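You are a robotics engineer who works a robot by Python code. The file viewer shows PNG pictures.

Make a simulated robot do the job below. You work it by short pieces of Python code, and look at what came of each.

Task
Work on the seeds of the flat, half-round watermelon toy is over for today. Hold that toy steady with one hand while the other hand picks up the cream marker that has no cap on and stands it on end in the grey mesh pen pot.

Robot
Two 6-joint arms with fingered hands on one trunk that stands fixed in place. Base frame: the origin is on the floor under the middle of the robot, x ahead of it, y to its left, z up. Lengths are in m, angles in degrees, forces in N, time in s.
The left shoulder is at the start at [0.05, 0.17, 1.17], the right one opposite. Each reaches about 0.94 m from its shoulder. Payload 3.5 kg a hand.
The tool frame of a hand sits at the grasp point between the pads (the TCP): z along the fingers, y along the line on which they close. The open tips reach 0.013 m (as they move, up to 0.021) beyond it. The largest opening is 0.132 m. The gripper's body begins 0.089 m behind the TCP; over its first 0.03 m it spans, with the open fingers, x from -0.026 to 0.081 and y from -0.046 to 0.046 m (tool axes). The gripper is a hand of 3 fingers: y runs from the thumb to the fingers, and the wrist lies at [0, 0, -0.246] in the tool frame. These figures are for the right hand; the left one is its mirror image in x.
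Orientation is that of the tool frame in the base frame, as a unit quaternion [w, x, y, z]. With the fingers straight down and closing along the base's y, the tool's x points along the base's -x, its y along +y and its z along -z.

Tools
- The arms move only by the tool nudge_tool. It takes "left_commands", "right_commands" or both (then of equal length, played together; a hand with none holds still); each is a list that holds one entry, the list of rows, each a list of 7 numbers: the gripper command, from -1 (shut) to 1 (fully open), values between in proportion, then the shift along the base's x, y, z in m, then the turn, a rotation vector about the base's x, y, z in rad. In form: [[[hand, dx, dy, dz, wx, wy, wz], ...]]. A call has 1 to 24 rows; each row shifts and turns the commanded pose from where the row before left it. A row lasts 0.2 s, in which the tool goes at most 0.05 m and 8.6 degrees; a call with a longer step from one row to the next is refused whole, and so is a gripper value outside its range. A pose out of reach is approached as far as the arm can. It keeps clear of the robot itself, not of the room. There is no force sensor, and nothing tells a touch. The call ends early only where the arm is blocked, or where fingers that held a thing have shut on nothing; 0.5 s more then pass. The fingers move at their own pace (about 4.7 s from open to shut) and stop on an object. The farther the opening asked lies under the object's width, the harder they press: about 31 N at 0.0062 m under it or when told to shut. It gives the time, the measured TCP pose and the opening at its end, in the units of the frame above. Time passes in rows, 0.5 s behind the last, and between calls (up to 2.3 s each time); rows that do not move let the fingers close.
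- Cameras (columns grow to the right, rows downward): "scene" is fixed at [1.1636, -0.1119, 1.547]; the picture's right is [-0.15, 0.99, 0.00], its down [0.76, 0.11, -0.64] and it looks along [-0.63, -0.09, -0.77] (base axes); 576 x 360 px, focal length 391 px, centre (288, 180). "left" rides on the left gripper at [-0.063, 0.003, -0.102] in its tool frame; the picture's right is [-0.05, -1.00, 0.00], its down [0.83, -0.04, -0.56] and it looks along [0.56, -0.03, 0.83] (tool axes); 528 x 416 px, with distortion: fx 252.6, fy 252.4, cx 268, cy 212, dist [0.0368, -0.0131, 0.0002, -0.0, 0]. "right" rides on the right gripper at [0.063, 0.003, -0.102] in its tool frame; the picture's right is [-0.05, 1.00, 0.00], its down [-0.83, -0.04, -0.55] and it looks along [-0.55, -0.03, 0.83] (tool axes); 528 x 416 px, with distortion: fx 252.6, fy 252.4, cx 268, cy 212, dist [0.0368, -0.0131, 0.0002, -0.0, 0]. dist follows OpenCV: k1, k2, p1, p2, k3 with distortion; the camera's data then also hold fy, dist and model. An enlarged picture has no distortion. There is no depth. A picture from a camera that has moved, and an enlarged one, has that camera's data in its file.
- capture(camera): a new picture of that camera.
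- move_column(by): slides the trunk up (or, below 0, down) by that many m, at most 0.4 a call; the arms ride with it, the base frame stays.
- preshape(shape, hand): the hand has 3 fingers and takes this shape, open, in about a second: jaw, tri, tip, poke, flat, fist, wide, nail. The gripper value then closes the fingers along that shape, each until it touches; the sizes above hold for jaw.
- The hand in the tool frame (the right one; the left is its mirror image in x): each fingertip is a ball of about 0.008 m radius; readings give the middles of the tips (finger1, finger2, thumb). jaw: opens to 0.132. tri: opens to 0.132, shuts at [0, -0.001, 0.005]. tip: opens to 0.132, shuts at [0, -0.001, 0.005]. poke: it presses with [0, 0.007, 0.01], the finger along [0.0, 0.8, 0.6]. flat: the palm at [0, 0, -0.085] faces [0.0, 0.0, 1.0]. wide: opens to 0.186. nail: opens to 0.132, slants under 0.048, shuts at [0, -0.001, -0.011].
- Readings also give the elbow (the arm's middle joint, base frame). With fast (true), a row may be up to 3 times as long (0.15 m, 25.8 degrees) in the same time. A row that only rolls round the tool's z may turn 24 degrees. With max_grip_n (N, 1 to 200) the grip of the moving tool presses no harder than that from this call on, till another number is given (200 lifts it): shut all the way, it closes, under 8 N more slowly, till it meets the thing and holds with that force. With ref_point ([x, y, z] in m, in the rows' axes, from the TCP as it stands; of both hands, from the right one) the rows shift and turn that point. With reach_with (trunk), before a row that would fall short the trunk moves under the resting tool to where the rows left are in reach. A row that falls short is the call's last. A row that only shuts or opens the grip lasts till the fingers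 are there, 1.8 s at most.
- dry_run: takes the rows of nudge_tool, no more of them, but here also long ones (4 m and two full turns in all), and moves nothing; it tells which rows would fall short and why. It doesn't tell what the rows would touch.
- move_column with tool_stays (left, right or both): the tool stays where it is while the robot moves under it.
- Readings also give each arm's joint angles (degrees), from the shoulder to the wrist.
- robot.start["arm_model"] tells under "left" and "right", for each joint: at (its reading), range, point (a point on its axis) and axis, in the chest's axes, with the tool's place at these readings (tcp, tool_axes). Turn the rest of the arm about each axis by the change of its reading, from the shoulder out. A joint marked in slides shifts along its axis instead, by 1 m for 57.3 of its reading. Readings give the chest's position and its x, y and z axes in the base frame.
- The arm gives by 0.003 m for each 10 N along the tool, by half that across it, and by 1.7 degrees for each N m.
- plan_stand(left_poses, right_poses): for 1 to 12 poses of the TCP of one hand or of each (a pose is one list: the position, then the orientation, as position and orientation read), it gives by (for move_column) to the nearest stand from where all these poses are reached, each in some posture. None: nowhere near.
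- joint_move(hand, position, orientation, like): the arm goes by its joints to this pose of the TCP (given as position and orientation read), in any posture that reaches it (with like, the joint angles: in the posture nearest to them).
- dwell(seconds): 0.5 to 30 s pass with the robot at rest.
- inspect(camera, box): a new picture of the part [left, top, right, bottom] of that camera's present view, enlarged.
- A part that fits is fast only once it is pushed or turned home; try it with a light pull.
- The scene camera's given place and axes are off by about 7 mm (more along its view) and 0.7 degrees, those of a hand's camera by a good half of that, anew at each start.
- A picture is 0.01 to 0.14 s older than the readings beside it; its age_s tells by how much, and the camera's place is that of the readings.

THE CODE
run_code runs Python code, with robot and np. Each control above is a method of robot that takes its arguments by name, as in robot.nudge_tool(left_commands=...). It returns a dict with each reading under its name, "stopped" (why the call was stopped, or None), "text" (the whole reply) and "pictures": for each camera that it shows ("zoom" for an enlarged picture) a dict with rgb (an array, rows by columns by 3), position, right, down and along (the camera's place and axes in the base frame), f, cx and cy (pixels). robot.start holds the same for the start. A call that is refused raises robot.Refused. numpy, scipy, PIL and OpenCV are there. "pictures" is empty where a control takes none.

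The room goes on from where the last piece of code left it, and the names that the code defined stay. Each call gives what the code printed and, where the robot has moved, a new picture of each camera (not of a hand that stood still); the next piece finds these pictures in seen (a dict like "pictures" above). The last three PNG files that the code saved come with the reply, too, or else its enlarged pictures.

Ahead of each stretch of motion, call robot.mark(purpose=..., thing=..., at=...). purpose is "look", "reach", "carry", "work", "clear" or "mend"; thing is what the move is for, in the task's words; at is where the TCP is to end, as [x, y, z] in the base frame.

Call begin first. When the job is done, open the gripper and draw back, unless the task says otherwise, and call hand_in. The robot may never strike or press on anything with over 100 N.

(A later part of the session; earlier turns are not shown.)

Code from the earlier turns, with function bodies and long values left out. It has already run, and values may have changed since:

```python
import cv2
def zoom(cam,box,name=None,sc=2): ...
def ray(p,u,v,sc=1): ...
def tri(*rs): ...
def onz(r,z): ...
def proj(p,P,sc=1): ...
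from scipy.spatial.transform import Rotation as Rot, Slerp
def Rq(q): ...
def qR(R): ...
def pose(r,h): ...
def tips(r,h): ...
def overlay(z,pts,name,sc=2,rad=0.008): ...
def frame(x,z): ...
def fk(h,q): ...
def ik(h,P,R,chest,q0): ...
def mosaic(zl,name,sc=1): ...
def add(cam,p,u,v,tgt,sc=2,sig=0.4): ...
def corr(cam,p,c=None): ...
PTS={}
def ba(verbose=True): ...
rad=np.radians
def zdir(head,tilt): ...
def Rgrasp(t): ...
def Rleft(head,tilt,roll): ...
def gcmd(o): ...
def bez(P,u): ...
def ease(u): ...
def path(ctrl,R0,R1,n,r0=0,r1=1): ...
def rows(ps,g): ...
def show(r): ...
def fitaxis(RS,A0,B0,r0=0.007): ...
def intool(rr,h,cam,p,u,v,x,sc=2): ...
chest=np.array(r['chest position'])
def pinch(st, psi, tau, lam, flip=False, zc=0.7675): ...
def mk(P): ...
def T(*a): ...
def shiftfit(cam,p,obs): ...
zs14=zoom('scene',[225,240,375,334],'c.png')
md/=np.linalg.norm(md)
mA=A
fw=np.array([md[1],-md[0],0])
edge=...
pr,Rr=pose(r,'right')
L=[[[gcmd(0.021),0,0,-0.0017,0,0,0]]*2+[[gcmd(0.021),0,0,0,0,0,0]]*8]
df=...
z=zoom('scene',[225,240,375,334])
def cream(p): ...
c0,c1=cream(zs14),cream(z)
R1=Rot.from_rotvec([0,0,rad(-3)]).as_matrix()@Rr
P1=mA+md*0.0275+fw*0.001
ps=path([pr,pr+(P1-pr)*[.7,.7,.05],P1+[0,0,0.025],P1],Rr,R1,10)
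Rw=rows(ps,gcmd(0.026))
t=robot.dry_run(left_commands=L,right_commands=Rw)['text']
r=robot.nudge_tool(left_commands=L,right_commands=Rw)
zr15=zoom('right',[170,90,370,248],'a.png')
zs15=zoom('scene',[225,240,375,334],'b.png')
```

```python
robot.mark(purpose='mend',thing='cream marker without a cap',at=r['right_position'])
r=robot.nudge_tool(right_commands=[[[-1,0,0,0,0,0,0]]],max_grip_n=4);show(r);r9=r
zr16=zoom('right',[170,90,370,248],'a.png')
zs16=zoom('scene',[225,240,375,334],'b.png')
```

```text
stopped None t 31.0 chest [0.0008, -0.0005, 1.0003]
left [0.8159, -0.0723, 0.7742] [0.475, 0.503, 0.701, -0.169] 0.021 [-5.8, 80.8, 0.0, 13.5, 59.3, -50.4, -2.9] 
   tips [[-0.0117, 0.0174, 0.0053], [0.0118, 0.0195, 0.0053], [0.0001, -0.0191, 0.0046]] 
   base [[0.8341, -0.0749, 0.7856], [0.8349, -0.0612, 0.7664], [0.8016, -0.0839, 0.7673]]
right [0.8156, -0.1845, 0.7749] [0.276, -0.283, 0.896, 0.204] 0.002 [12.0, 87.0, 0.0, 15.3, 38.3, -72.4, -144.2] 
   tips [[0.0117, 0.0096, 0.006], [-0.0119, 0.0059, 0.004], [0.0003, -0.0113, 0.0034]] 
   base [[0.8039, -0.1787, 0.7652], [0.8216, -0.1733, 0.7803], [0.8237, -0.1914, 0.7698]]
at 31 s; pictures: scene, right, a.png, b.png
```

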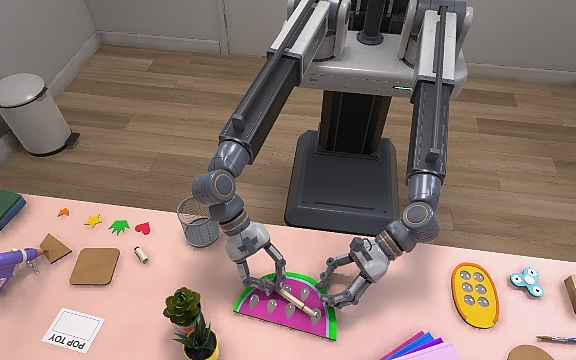

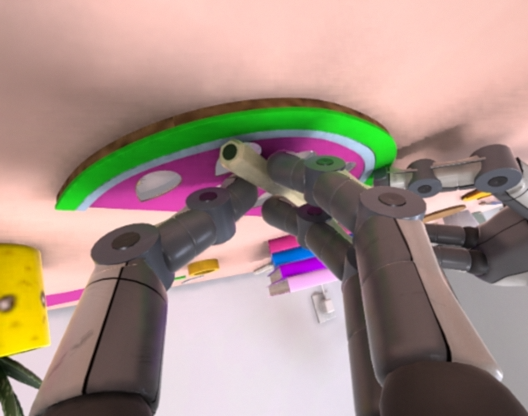

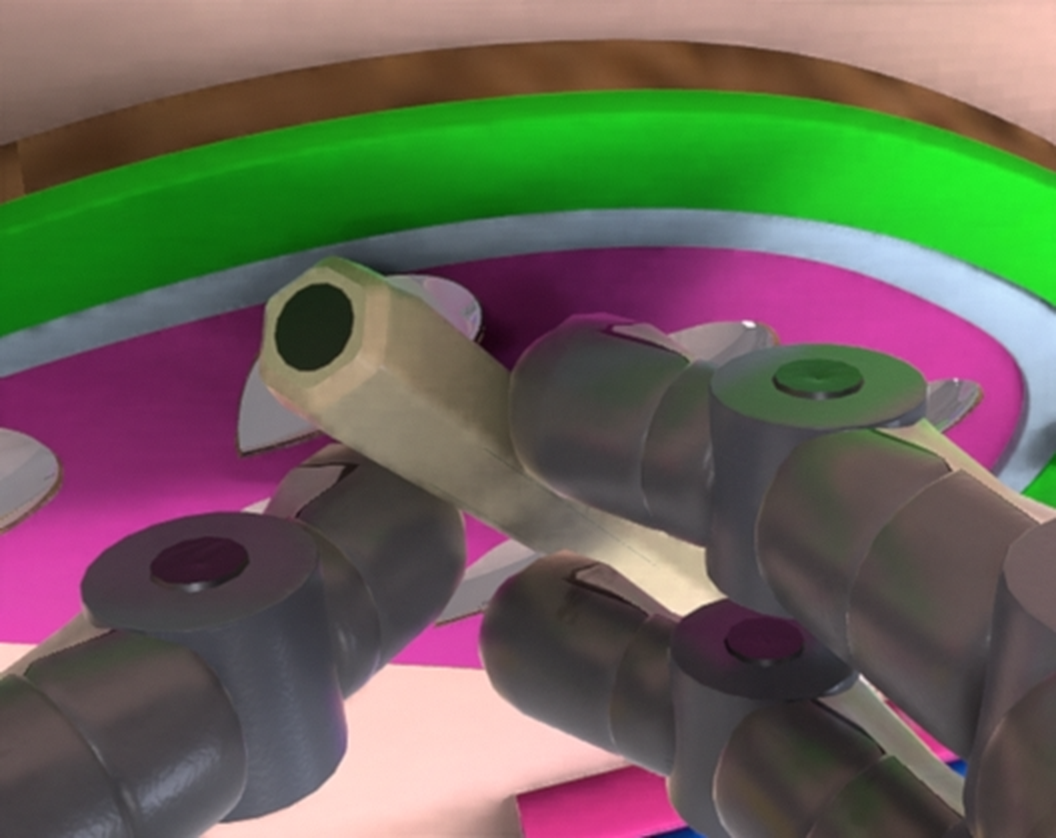

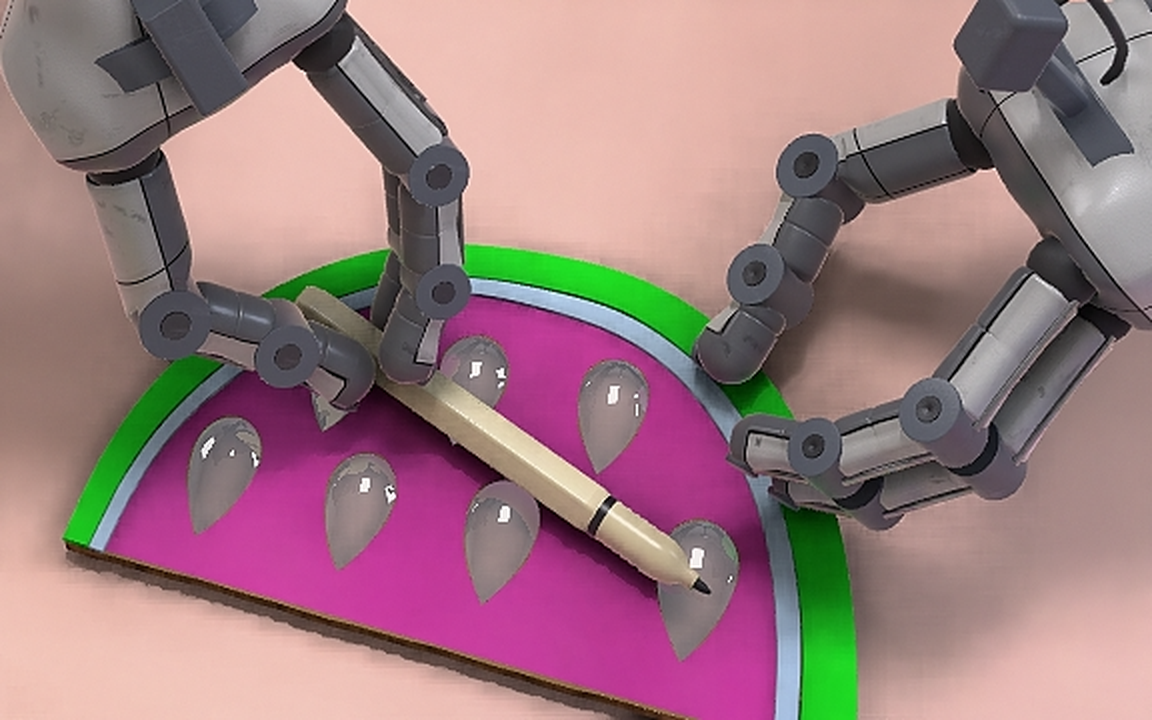

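```python
pr,Rr=pose(r,'right');tp=tips(r,'right');c0=(tp[0]+tp[2])/2;cl=Rr.T@(c0-pr)
R2=Rot.from_rotvec([0,0,rad(-16)]).as_matrix()@Rr
c1=np.array([0.7655,-0.200,c0[2]+0.0007]);P2=c1-R2@cl
ps=path([pr,pr+(P2-pr)*.3+[0,0,0.001],P2],Rr,R2,8);Rw=rows(ps,-1)
print('cam',P2+R2@[0.075,0,-0.11])
robot.mark(purpose='mend',thing='cream marker without a cap',at=P2.round(4).tolist())
r=robot.nudge_tool(right_commands=Rw);show(r);r10=r
zr17=zoom('right',[170,90,370,248],'a.png')
zs17=zoom('scene',[225,240,375,334],'b.png')
zl17=zoom('left',[228,0,528,236],'c.png')
```

```text
cam [ 0.6538 -0.2578  0.814 ]
stopped None t 32.8 chest [0.0007, -0.0004, 1.0002]
left [0.8156, -0.0728, 0.7744] [0.475, 0.504, 0.701, -0.17] 0.0213 [-5.9, 80.8, 0.0, 13.5, 59.3, -50.4, -2.9] 
   tips [[-0.0117, 0.0174, 0.0053], [0.0118, 0.0195, 0.0053], [-0.0003, -0.02, 0.0037]] 
   base [[0.8338, -0.0754, 0.7858], [0.8347, -0.0617, 0.7666], [0.8001, -0.0843, 0.768]]
right [0.7687, -0.1988, 0.7775] [0.306, -0.156, 0.925, 0.165] 0.0004 [12.1, 86.6, 0.0, 10.6, 34.2, -62.4, -130.9] 
   tips [[0.0117, 0.0096, 0.006], [-0.0114, 0.0037, 0.0041], [0.0003, -0.0113, 0.0034]] 
   base [[0.7591, -0.19, 0.7677], [0.7781, -0.1917, 0.7822], [0.7746, -0.2076, 0.7724]]
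at 33 s; pictures: scene, right, a.png, b.png, c.png
```

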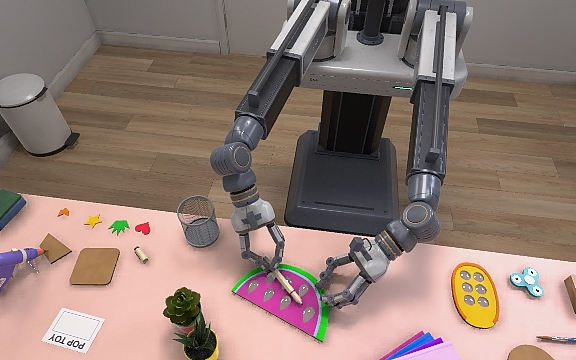

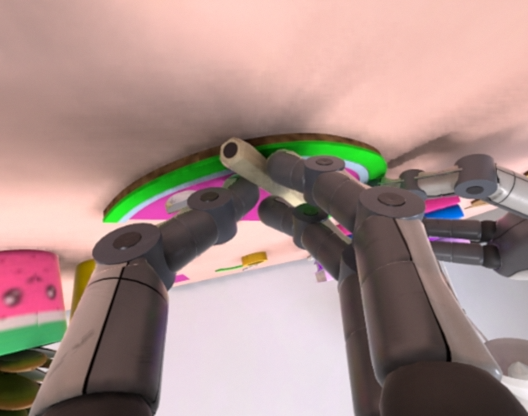

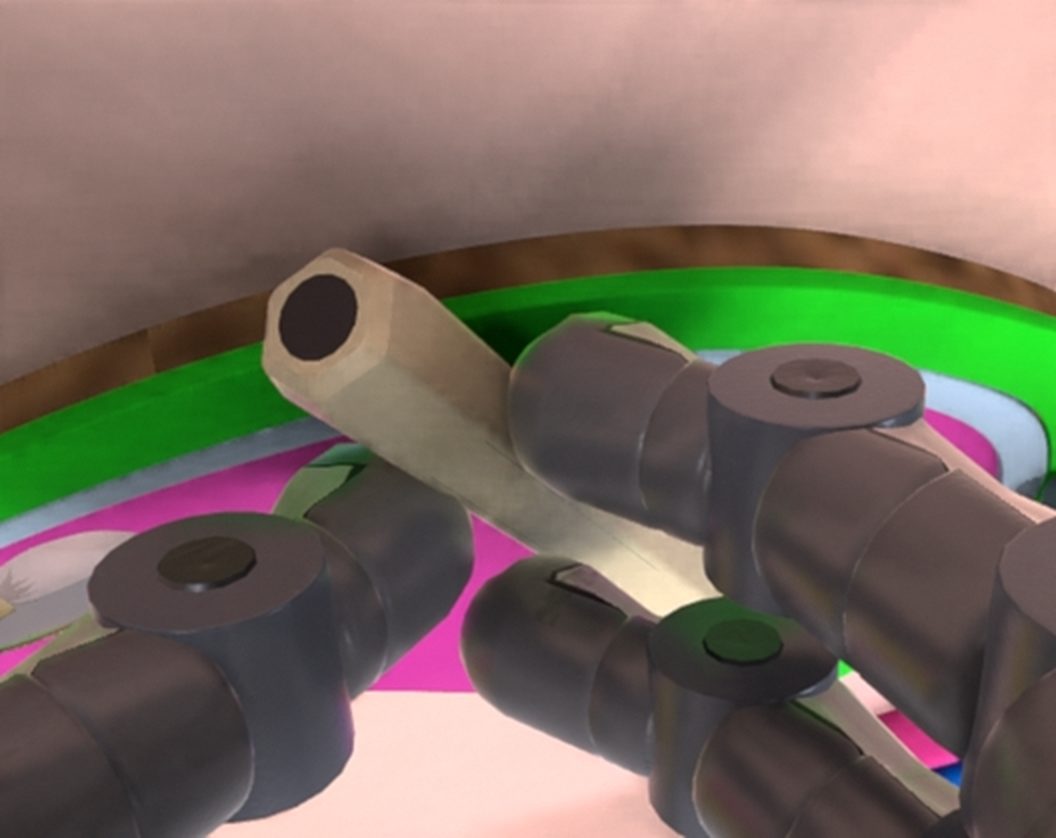

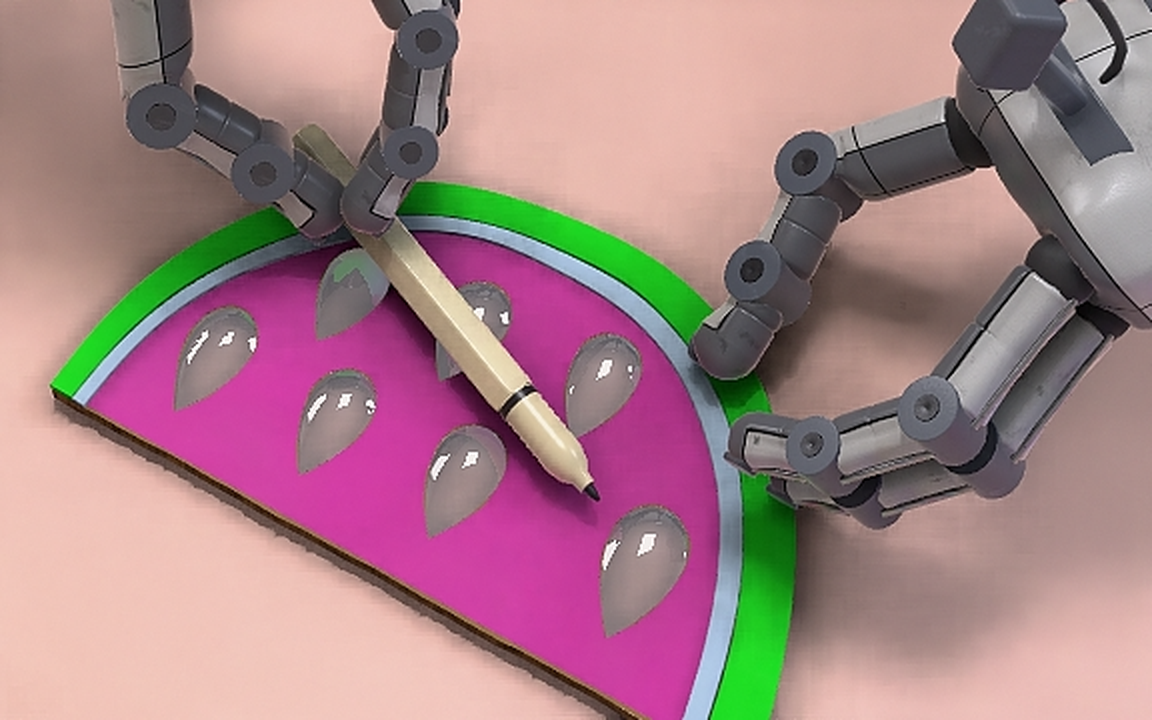

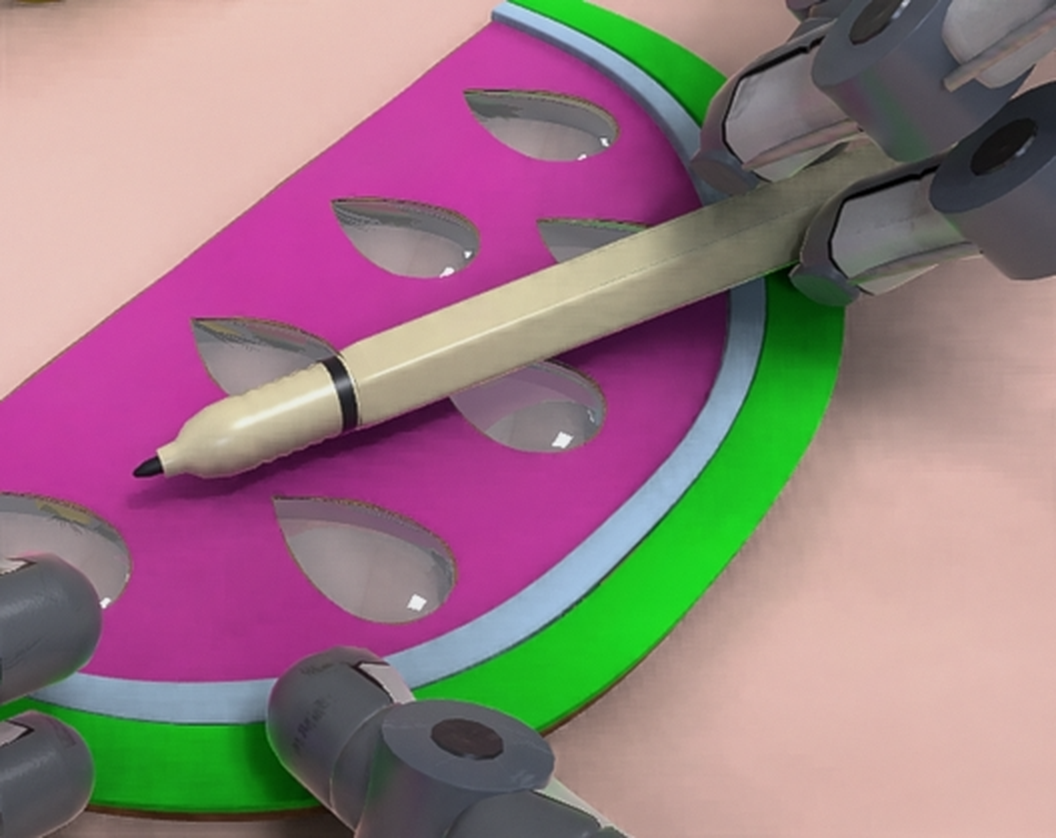

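```python
new={}
for n,a,b in [('s1',(176,410),(461,91)),('s2',(299,474),(329,200)),('s3',(428,538),(190,319)),('u1',(317,339),(536,220)),('u3',(571,441),(272,497))]:
    new[n]=T(('scene',zs17,*a),('left',zl17,*b))[0];print(n,PTS[n],new[n])
def rigid(new):
    X=np.array([PTS[n][:2] for n in new]);Y=np.array([new[n][:2] for n in new]);x=X-X.mean(0);y=Y-Y.mean(0)
    a=np.arctan2((x[:,0]*y[:,1]-x[:,1]*y[:,0]).sum(),(x*y).sum());M=np.array([[np.cos(a),-np.sin(a)],[np.sin(a),np.cos(a)]]);t=Y.mean(0)-M@X.mean(0)
    c=np.array([0.842,-0.146]);print('turn',np.degrees(a),'centre shift',M@c+t-c,'pivot',np.linalg.solve(np.eye(2)-M,t));return a,M,t
a_,M_,t_=rigid(new)
print('nib',T(('scene',zs17,598,499),('left',zl17,135,472)),'ring',T(('scene',zs17,518,399),('left',zl17,338,393)),'butt',T(('scene',zs17,304,136),('right',zr17,318,317)))
print('butt before',T(('scene',zs16,303,299),('right',zr16,314,327)),T(('scene',zs15,298,302),('right',zr15,300,337)))
print(edge[:,:2]@M_.T+t_)
zr18=zoom('right',[170,90,370,248],'a.png')
zl18=zoom('left',[410,30,500,101],'b.png')
zr19=zoom('right',[360,140,460,219],'c.png')
```

```text
s1 [ 0.8698 -0.2235  0.755 ] [ 0.8362 -0.2356  0.7561]
s2 [ 0.8742 -0.1836  0.7551] [ 0.8493 -0.198   0.756 ]
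s3 [ 0.8778 -0.1438  0.7553] [ 0.8617 -0.1599  0.756 ]
u1 [ 0.8353 -0.1941  0.7556] [ 0.8093 -0.2003  0.7557]
u3 [ 0.8373 -0.1168  0.7556] [ 0.8283 -0.1249  0.7557]
turn -12.713047669176675 centre shift [-0.0157 -0.0083] pivot [ 0.7969 -0.0797]
nib (array([ 0.8477, -0.1153,  0.7653]), [0.0002, 0.0002]) ring (array([ 0.8229, -0.1406,  0.7654]), [0.0005, 0.0005]) butt (array([ 0.7499, -0.216 ,  0.7633]), [0.001, 0.001])
butt before (array([ 0.8014, -0.2059,  0.7642]), [0.0003, 0.0003]) (array([ 0.8022, -0.2069,  0.7641]), [0.0001, 0.0001])
[[ 0.8043 -0.2568]
 [ 0.7893 -0.2425]
 [ 0.7777 -0.2296]
 [ 0.7674 -0.2148]
 [ 0.7602 -0.1979]
 [ 0.7564 -0.1792]
 [ 0.756  -0.1624]
 [ 0.7598 -0.1403]
 [ 0.7669 -0.1186]
 [ 0.777  -0.1012]]
at 33 s; pictures: a.png, b.png, c.png
```

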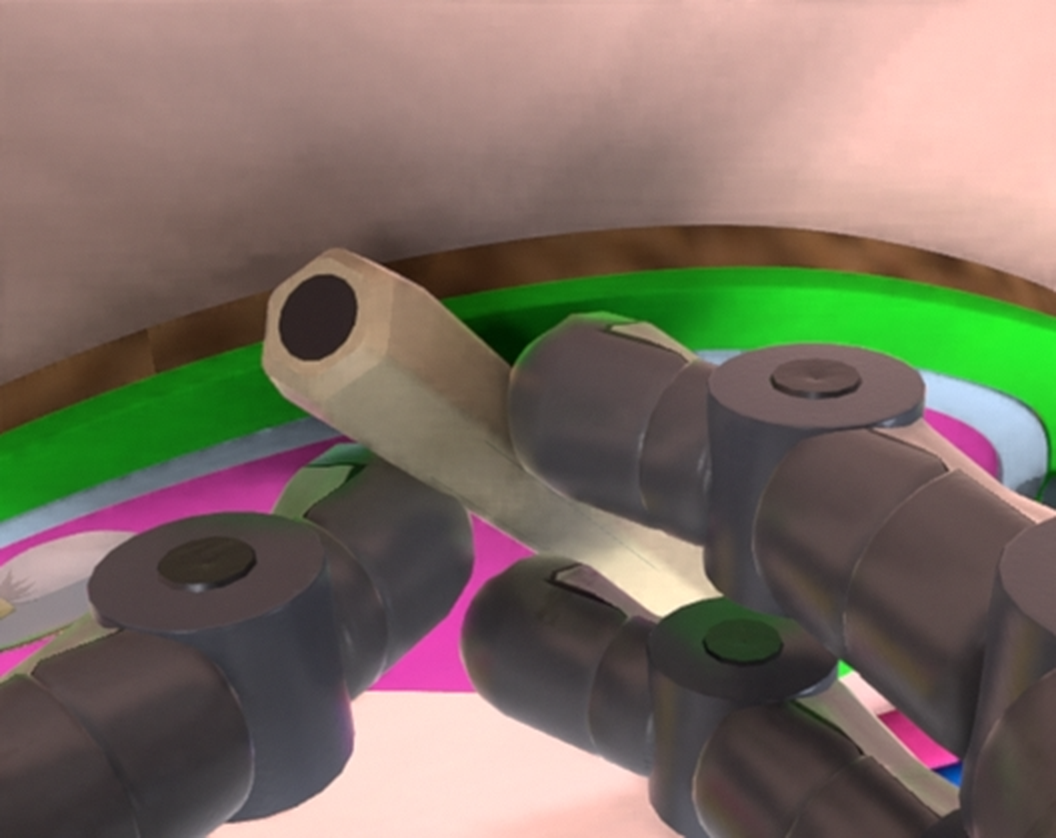

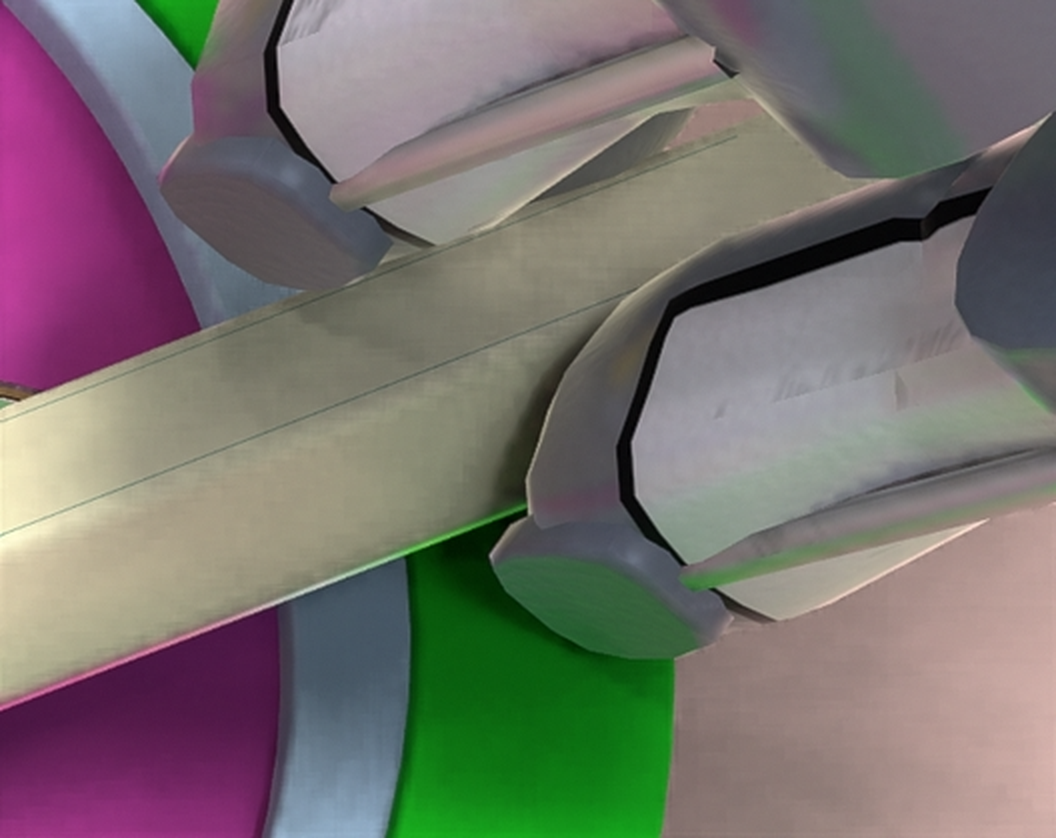

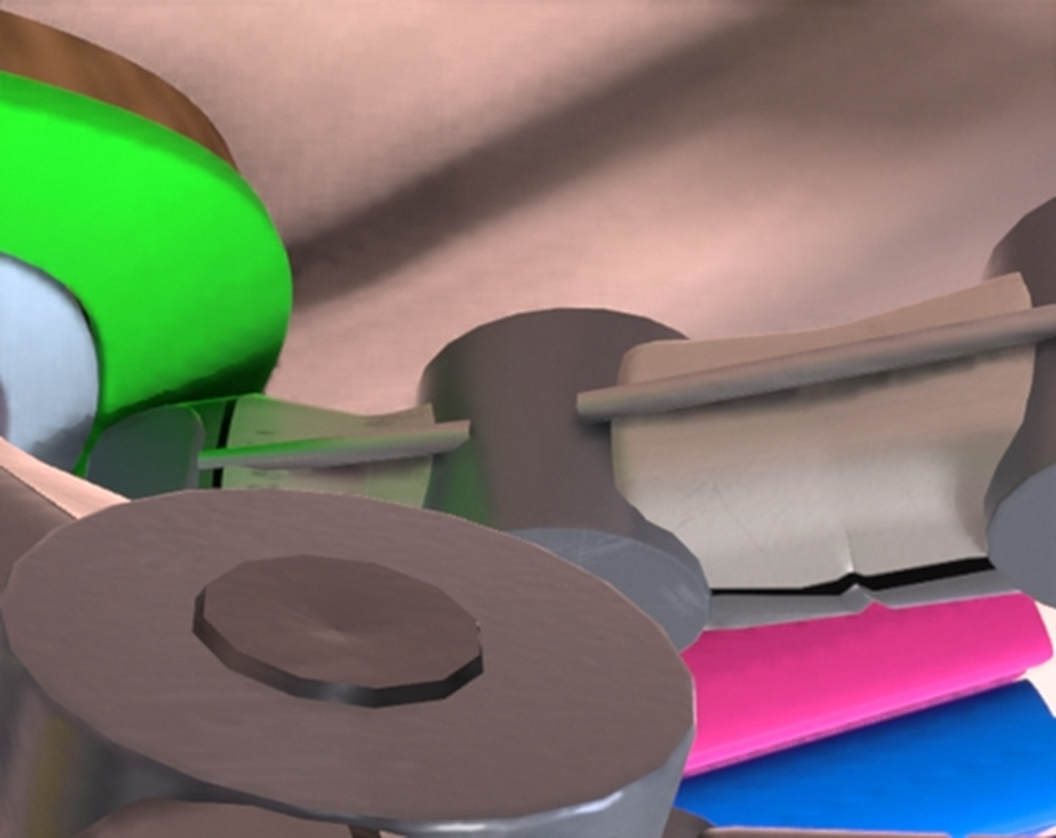

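```python
mA=np.array([0.7499,-0.216,0.7645]);md=np.array([0.8477-0.7499,-0.1153+0.216,0]);md/=np.linalg.norm(md);fw=np.array([md[1],-md[0],0])
pr,Rr=pose(r,'right')
P3=pr-md*0.024+[0,0,0.0003]
ps=path([pr,pr-md*0.002+[0,0,0.002],P3+md*0.008+[0,0,0.001],P3],Rr,Rr,6)
robot.mark(purpose='mend',thing='cream marker without a cap',at=P3.round(4).tolist())
r=robot.nudge_tool(right_commands=rows(ps,-1));show(r);r11=r
zr20=zoom('right',[170,90,370,248],'a.png')
zs20=zoom('scene',[215,235,365,329],'b.png')
zl20=zoom('left',[228,0,528,236],'c.png')
```

```text
stopped None t 34.4 chest [0.0007, -0.0005, 1.0002]
left [0.8151, -0.0732, 0.7744] [0.475, 0.504, 0.701, -0.17] 0.0207 [-5.9, 80.8, 0.0, 13.5, 59.3, -50.5, -2.9] 
   tips [[-0.0117, 0.0174, 0.0053], [0.0118, 0.0195, 0.0053], [-0.0003, -0.02, 0.0037]] 
   base [[0.8333, -0.0758, 0.7858], [0.8342, -0.0621, 0.7666], [0.7996, -0.0847, 0.768]]
right [0.7512, -0.216, 0.777] [0.305, -0.157, 0.925, 0.165] 0.0003 [14.1, 86.5, 0.0, 9.9, 35.0, -63.5, -132.9] 
   tips [[0.0127, 0.0077, 0.0067], [-0.0114, 0.0037, 0.0041], [0.0003, -0.0113, 0.0034]] 
   base [[0.7419, -0.2088, 0.7657], [0.7606, -0.2089, 0.7817], [0.7571, -0.2248, 0.7719]]
at 34 s; pictures: scene, right, a.png, b.png, c.png
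```

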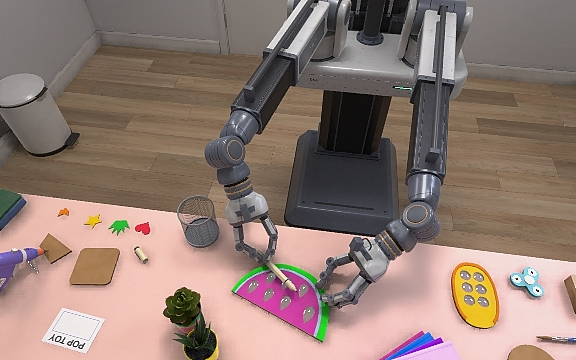

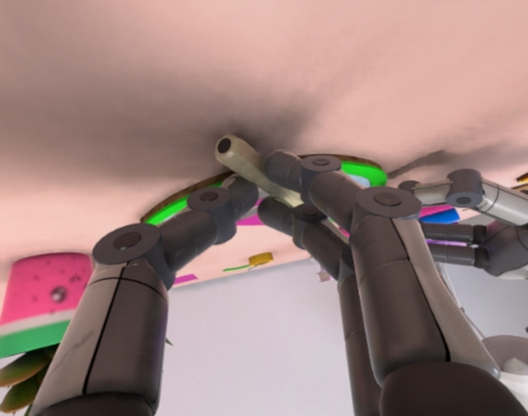

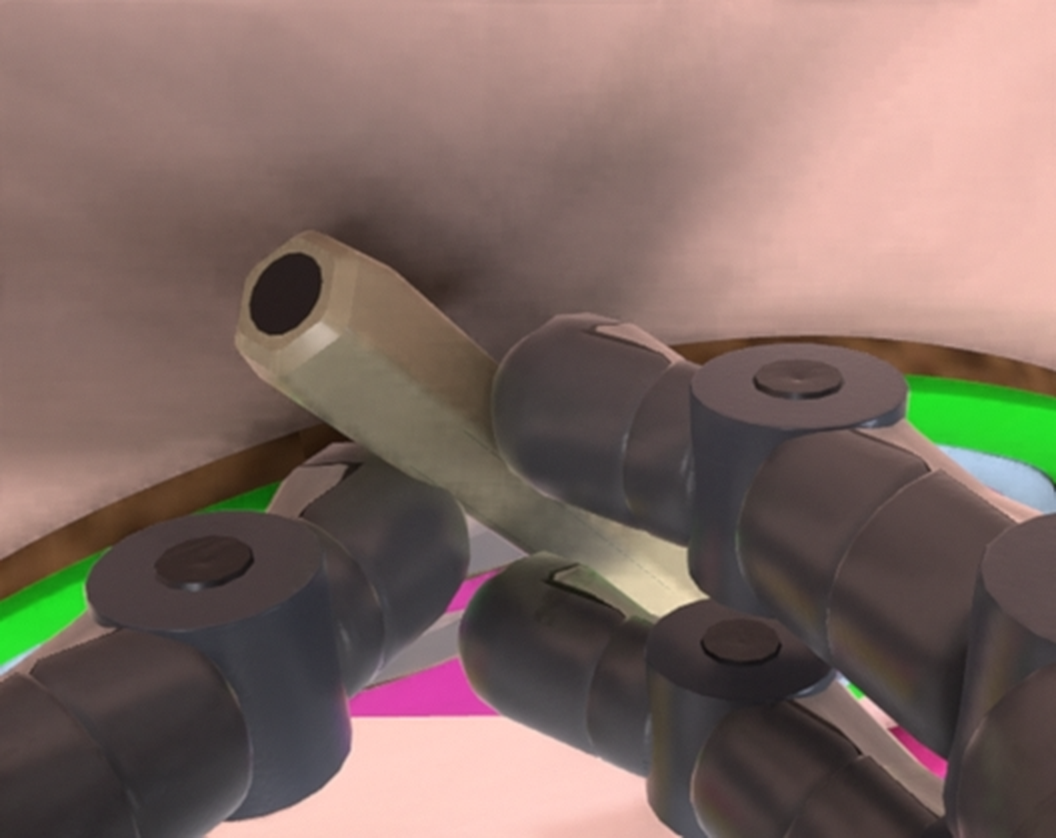

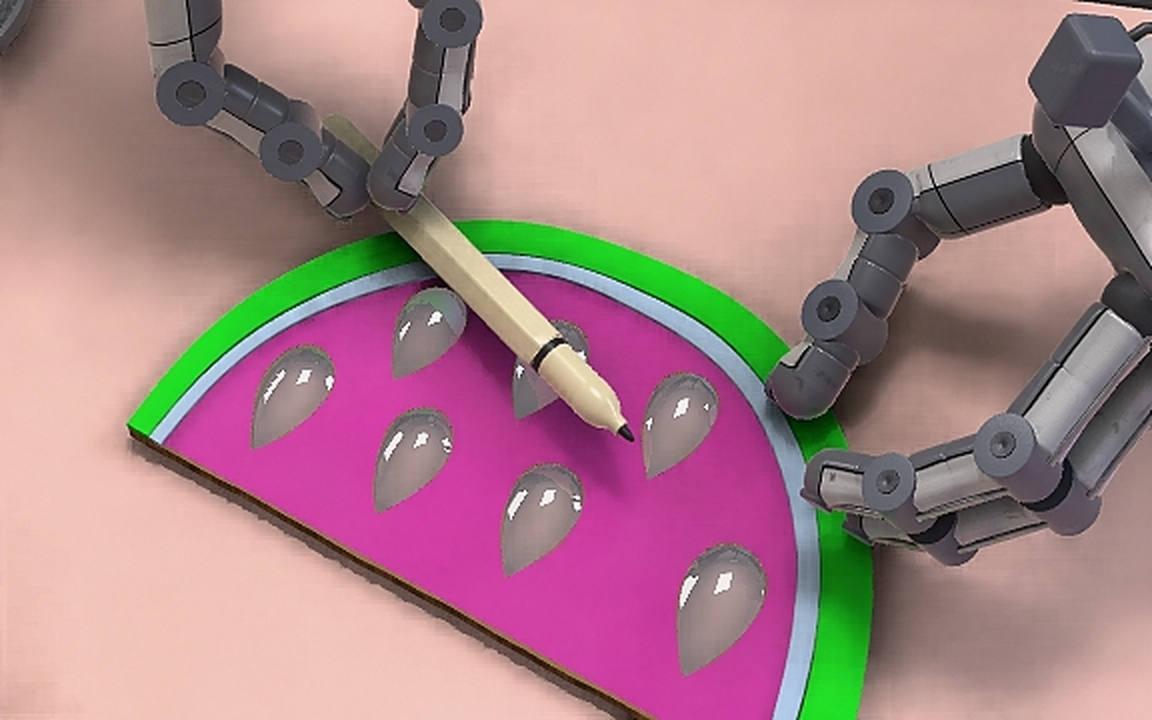

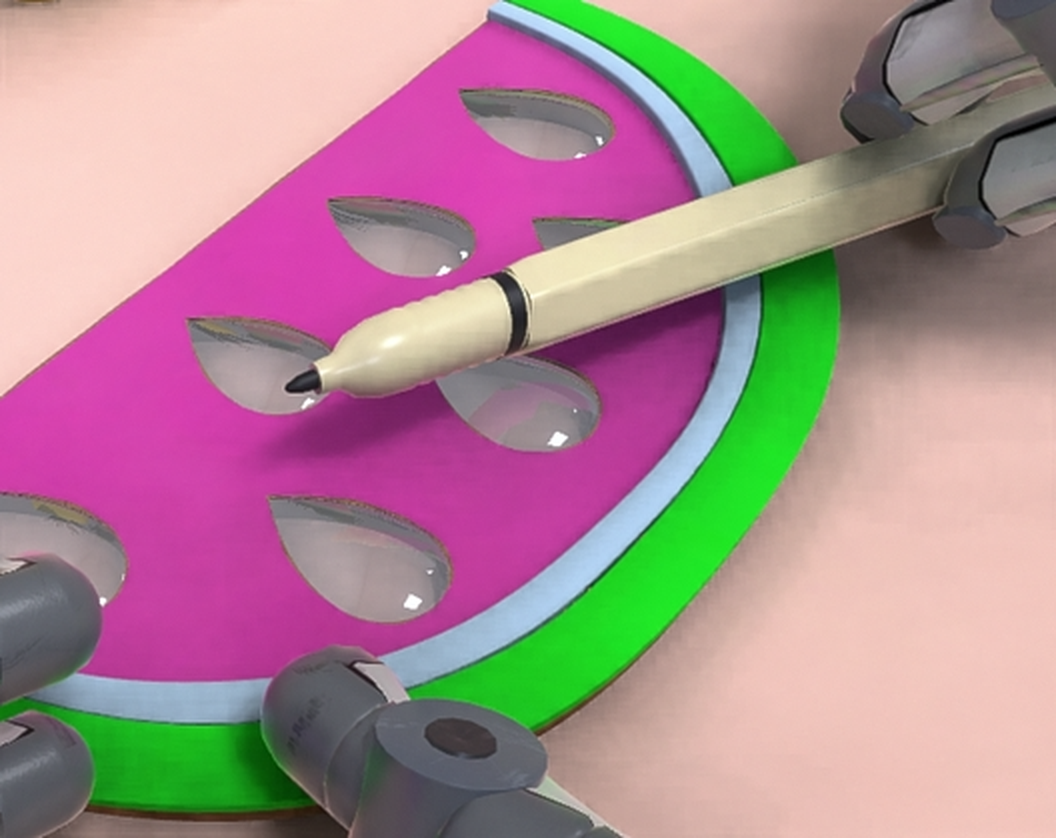

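```python
nb=T(('scene',zs20,632,440),('left',zl20,287,387))[0];bt=T(('scene',zs20,333,125),('right',zr20,286,293))[0];print(nb,bt)
mA=bt.copy();mA[2]=0.764;md=nb-bt;md[2]=0;md/=np.linalg.norm(md);fw=np.array([md[1],-md[0],0])
pr,Rr=pose(r,'right');print([mk(t) for t in tips(r,'right')])
R4=Rot.from_rotvec(md*rad(2.5)).as_matrix()@Rr
P4=mA+md*0.0275+fw*0.001;P4[2]=pr[2]-0.0078;print(P4-pr)
for w in(0.0135,0.018):print([mk(P4+R4@np.array(t)) for t in ([0.012,w-.0005,0.005],[-0.012,w-.0005,0.005],[0,-w-.0005,0.004])])
ps=[(pr,Rr)]*2+path([pr,P4],Rr,R4,5)
robot.mark(purpose='mend',thing='cream marker without a cap',at=P4.round(4).tolist())
Rw=rows(ps,gcmd(0.019));Rw[0]=Rw[0][1:]
r=robot.nudge_tool(right_commands=Rw);show(r);r12=r
zr21=zoom('right',[170,90,370,248],'a.png')
zs21=zoom('scene',[215,235,365,329],'b.png')
zl21=zoom('left',[228,0,528,236],'c.png')
```

```text
[ 0.8258 -0.1306  0.7758] [ 0.7339 -0.2349  0.7594]
[array([ 0.0248, -0.0112,  0.7657]), array([0.0371, 0.0028, 0.7817]), array([0.0229, 0.0108, 0.7719])]
[ 0.0016  0.0011 -0.0078]
[array([ 0.0283, -0.0157,  0.7615]), array([ 0.0439, -0.0043,  0.7757]), array([0.0243, 0.0136, 0.7627])]
[array([ 0.0302, -0.0196,  0.7626]), array([ 0.0457, -0.0082,  0.7769]), array([0.0224, 0.0175, 0.7616])]
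stopped None t 36.6 chest [0.0017, -0.0002, 0.9996]
left [0.815, -0.0732, 0.7744] [0.475, 0.504, 0.701, -0.17] 0.0206 [-5.9, 80.8, 0.0, 13.5, 59.3, -50.5, -2.9] 
   tips [[-0.0117, 0.0174, 0.0053], [0.0118, 0.0195, 0.0053], [0.0003, -0.0191, 0.0042]] 
   base [[0.8332, -0.0758, 0.7858], [0.8341, -0.0621, 0.7666], [0.8005, -0.0843, 0.7675]]
right [0.7541, -0.2147, 0.7695] [0.293, -0.151, 0.927, 0.177] 0.0187 [14.2, 86.0, 0.0, 10.4, 35.4, -64.8, -132.0] 
   tips [[0.0121, 0.0173, 0.0041], [-0.0123, 0.0165, 0.0054], [-0.0004, -0.019, 0.0039]] 
   base [[0.74, -0.1997, 0.7633], [0.76, -0.1956, 0.7767], [0.7636, -0.2299, 0.7622]]
at 37 s; pictures: scene, right, a.png, b.png, c.png
```

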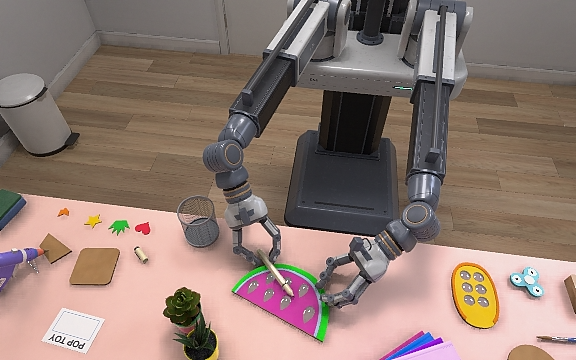

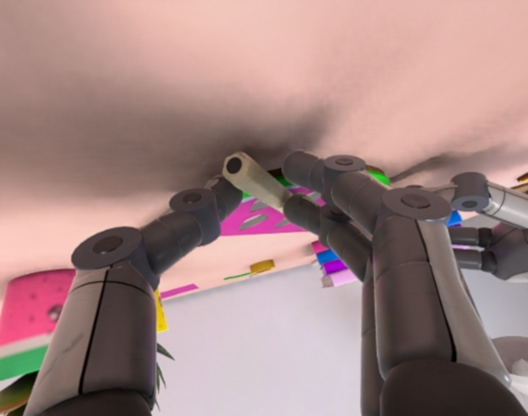

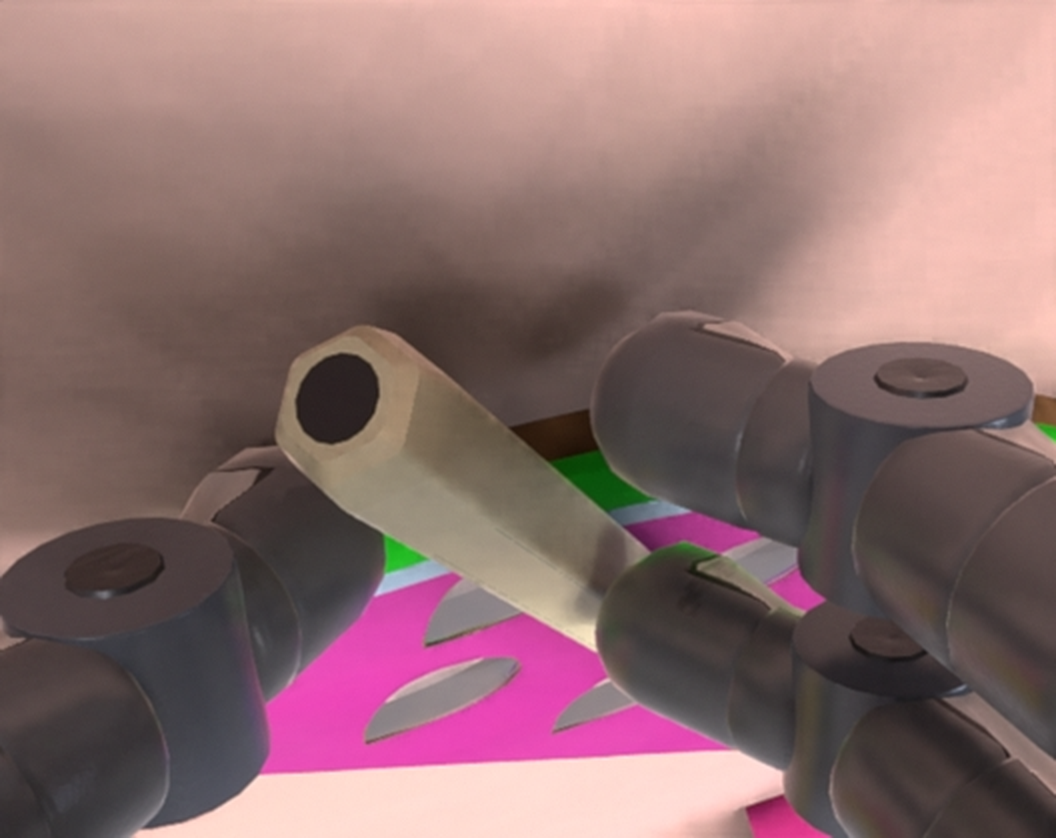

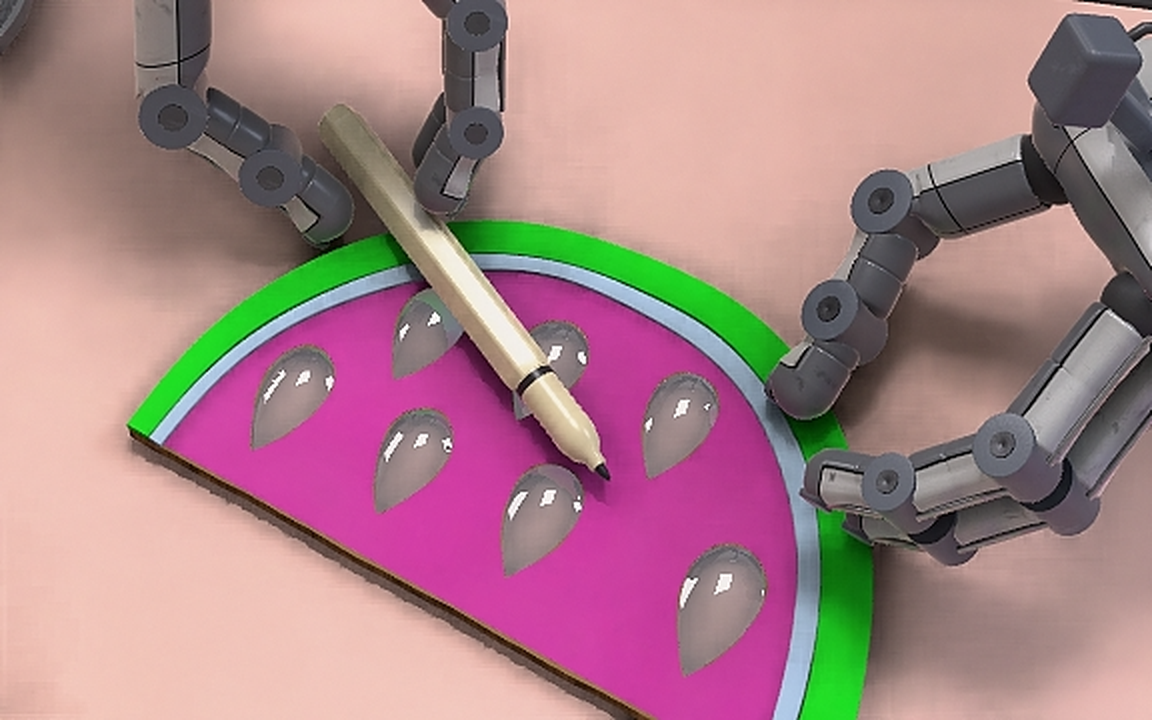

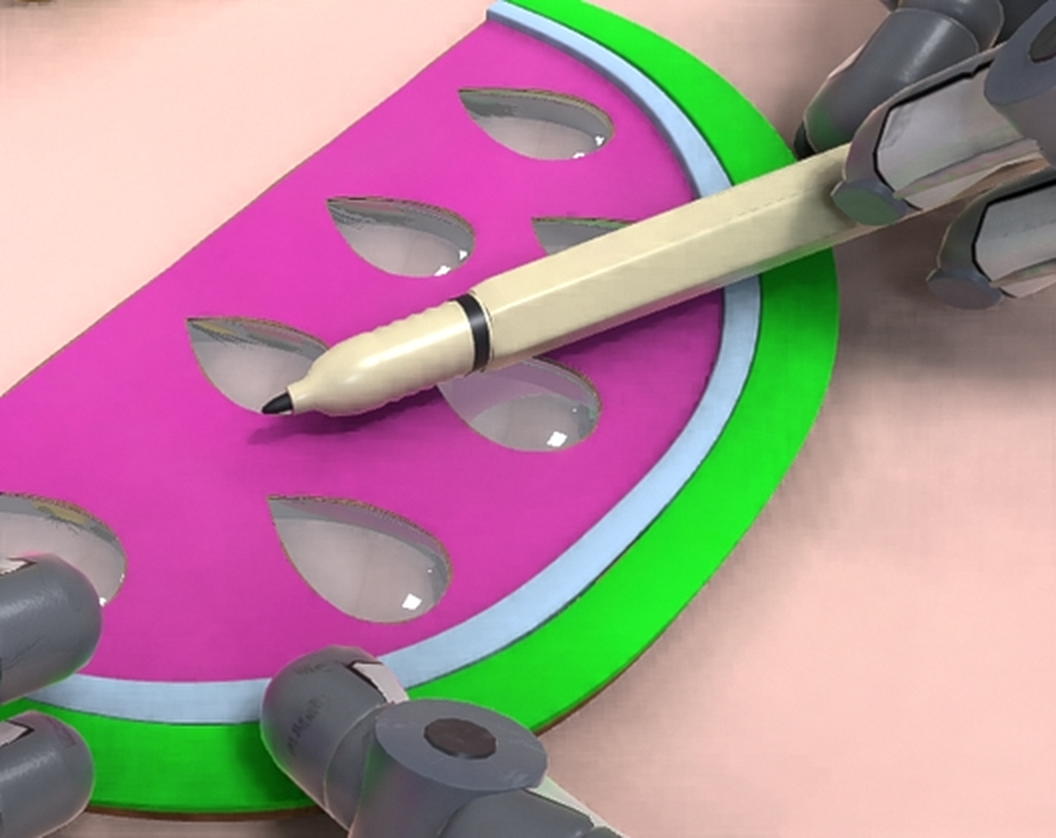

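```python
pr,Rr=pose(r,'right');t0=tips(r,'right')[2];tl_=Rr.T@(t0-pr);pv=np.array([0.797,-0.080,0])
ps=[]
for u in ease(np.linspace(0,1,9)):
    Z=Rot.from_rotvec([0,0,rad(12.7*u)]).as_matrix();R=Rot.from_rotvec([0,0,rad(8*u)]).as_matrix()@Rr
    tt=pv+Z@(t0-pv+u*0.003*np.array([0.821,0.571,0]))+[0,0,-0.0008*min(1,u*6)]
    ps.append((tt-R@tl_,R))
pot=np.array([0.699,-0.3764])
p,R=ps[-1];cs=np.array([p+R@[x,y,z] for x in(0.03,0.085) for y in(-0.015,0.018) for z in(-0.135,-0.09)])
cl=np.linalg.norm(cs[:,:2]-pot,axis=1).min()-0.042;print('camera-pot',cl);assert cl>0.015
robot.mark(purpose='mend',thing='watermelon toy, back to where it lay',at=p.round(4).tolist())
r=robot.nudge_tool(right_commands=rows(ps,gcmd(0.019)));show(r);r13=r;print(p)
zr22=zoom('right',[170,90,370,248],'a.png')
zs22=zoom('scene',[215,235,365,329],'b.png')
zl22=zoom('left',[228,0,528,236],'c.png')
```

```text
camera-pot 0.020506963768617735
stopped None t 38.7 chest [0.0017, -0.0001, 0.9996]
left [0.8153, -0.0714, 0.7739] [0.475, 0.505, 0.701, -0.168] 0.0212 [-5.8, 80.8, 0.0, 13.5, 59.1, -50.2, -3.0] 
   tips [[-0.0117, 0.0174, 0.0053], [0.0116, 0.0182, 0.0058], [0.0003, -0.0191, 0.0042]] 
   base [[0.8335, -0.0741, 0.7853], [0.8335, -0.0613, 0.7658], [0.8008, -0.0825, 0.7669]]
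right [0.785, -0.2185, 0.7687] [0.277, -0.211, 0.916, 0.197] 0.0194 [14.7, 86.4, 0.0, 13.4, 37.3, -70.4, -138.5] 
   tips [[0.0121, 0.0173, 0.0041], [-0.0123, 0.0165, 0.0054], [-0.0003, -0.0178, 0.0038]] 
   base [[0.769, -0.2055, 0.7626], [0.7884, -0.1988, 0.7758], [0.7957, -0.2314, 0.7616]]
[ 0.7879 -0.2176  0.7687]
at 39 s; pictures: scene, right, a.png, b.png, c.png
```

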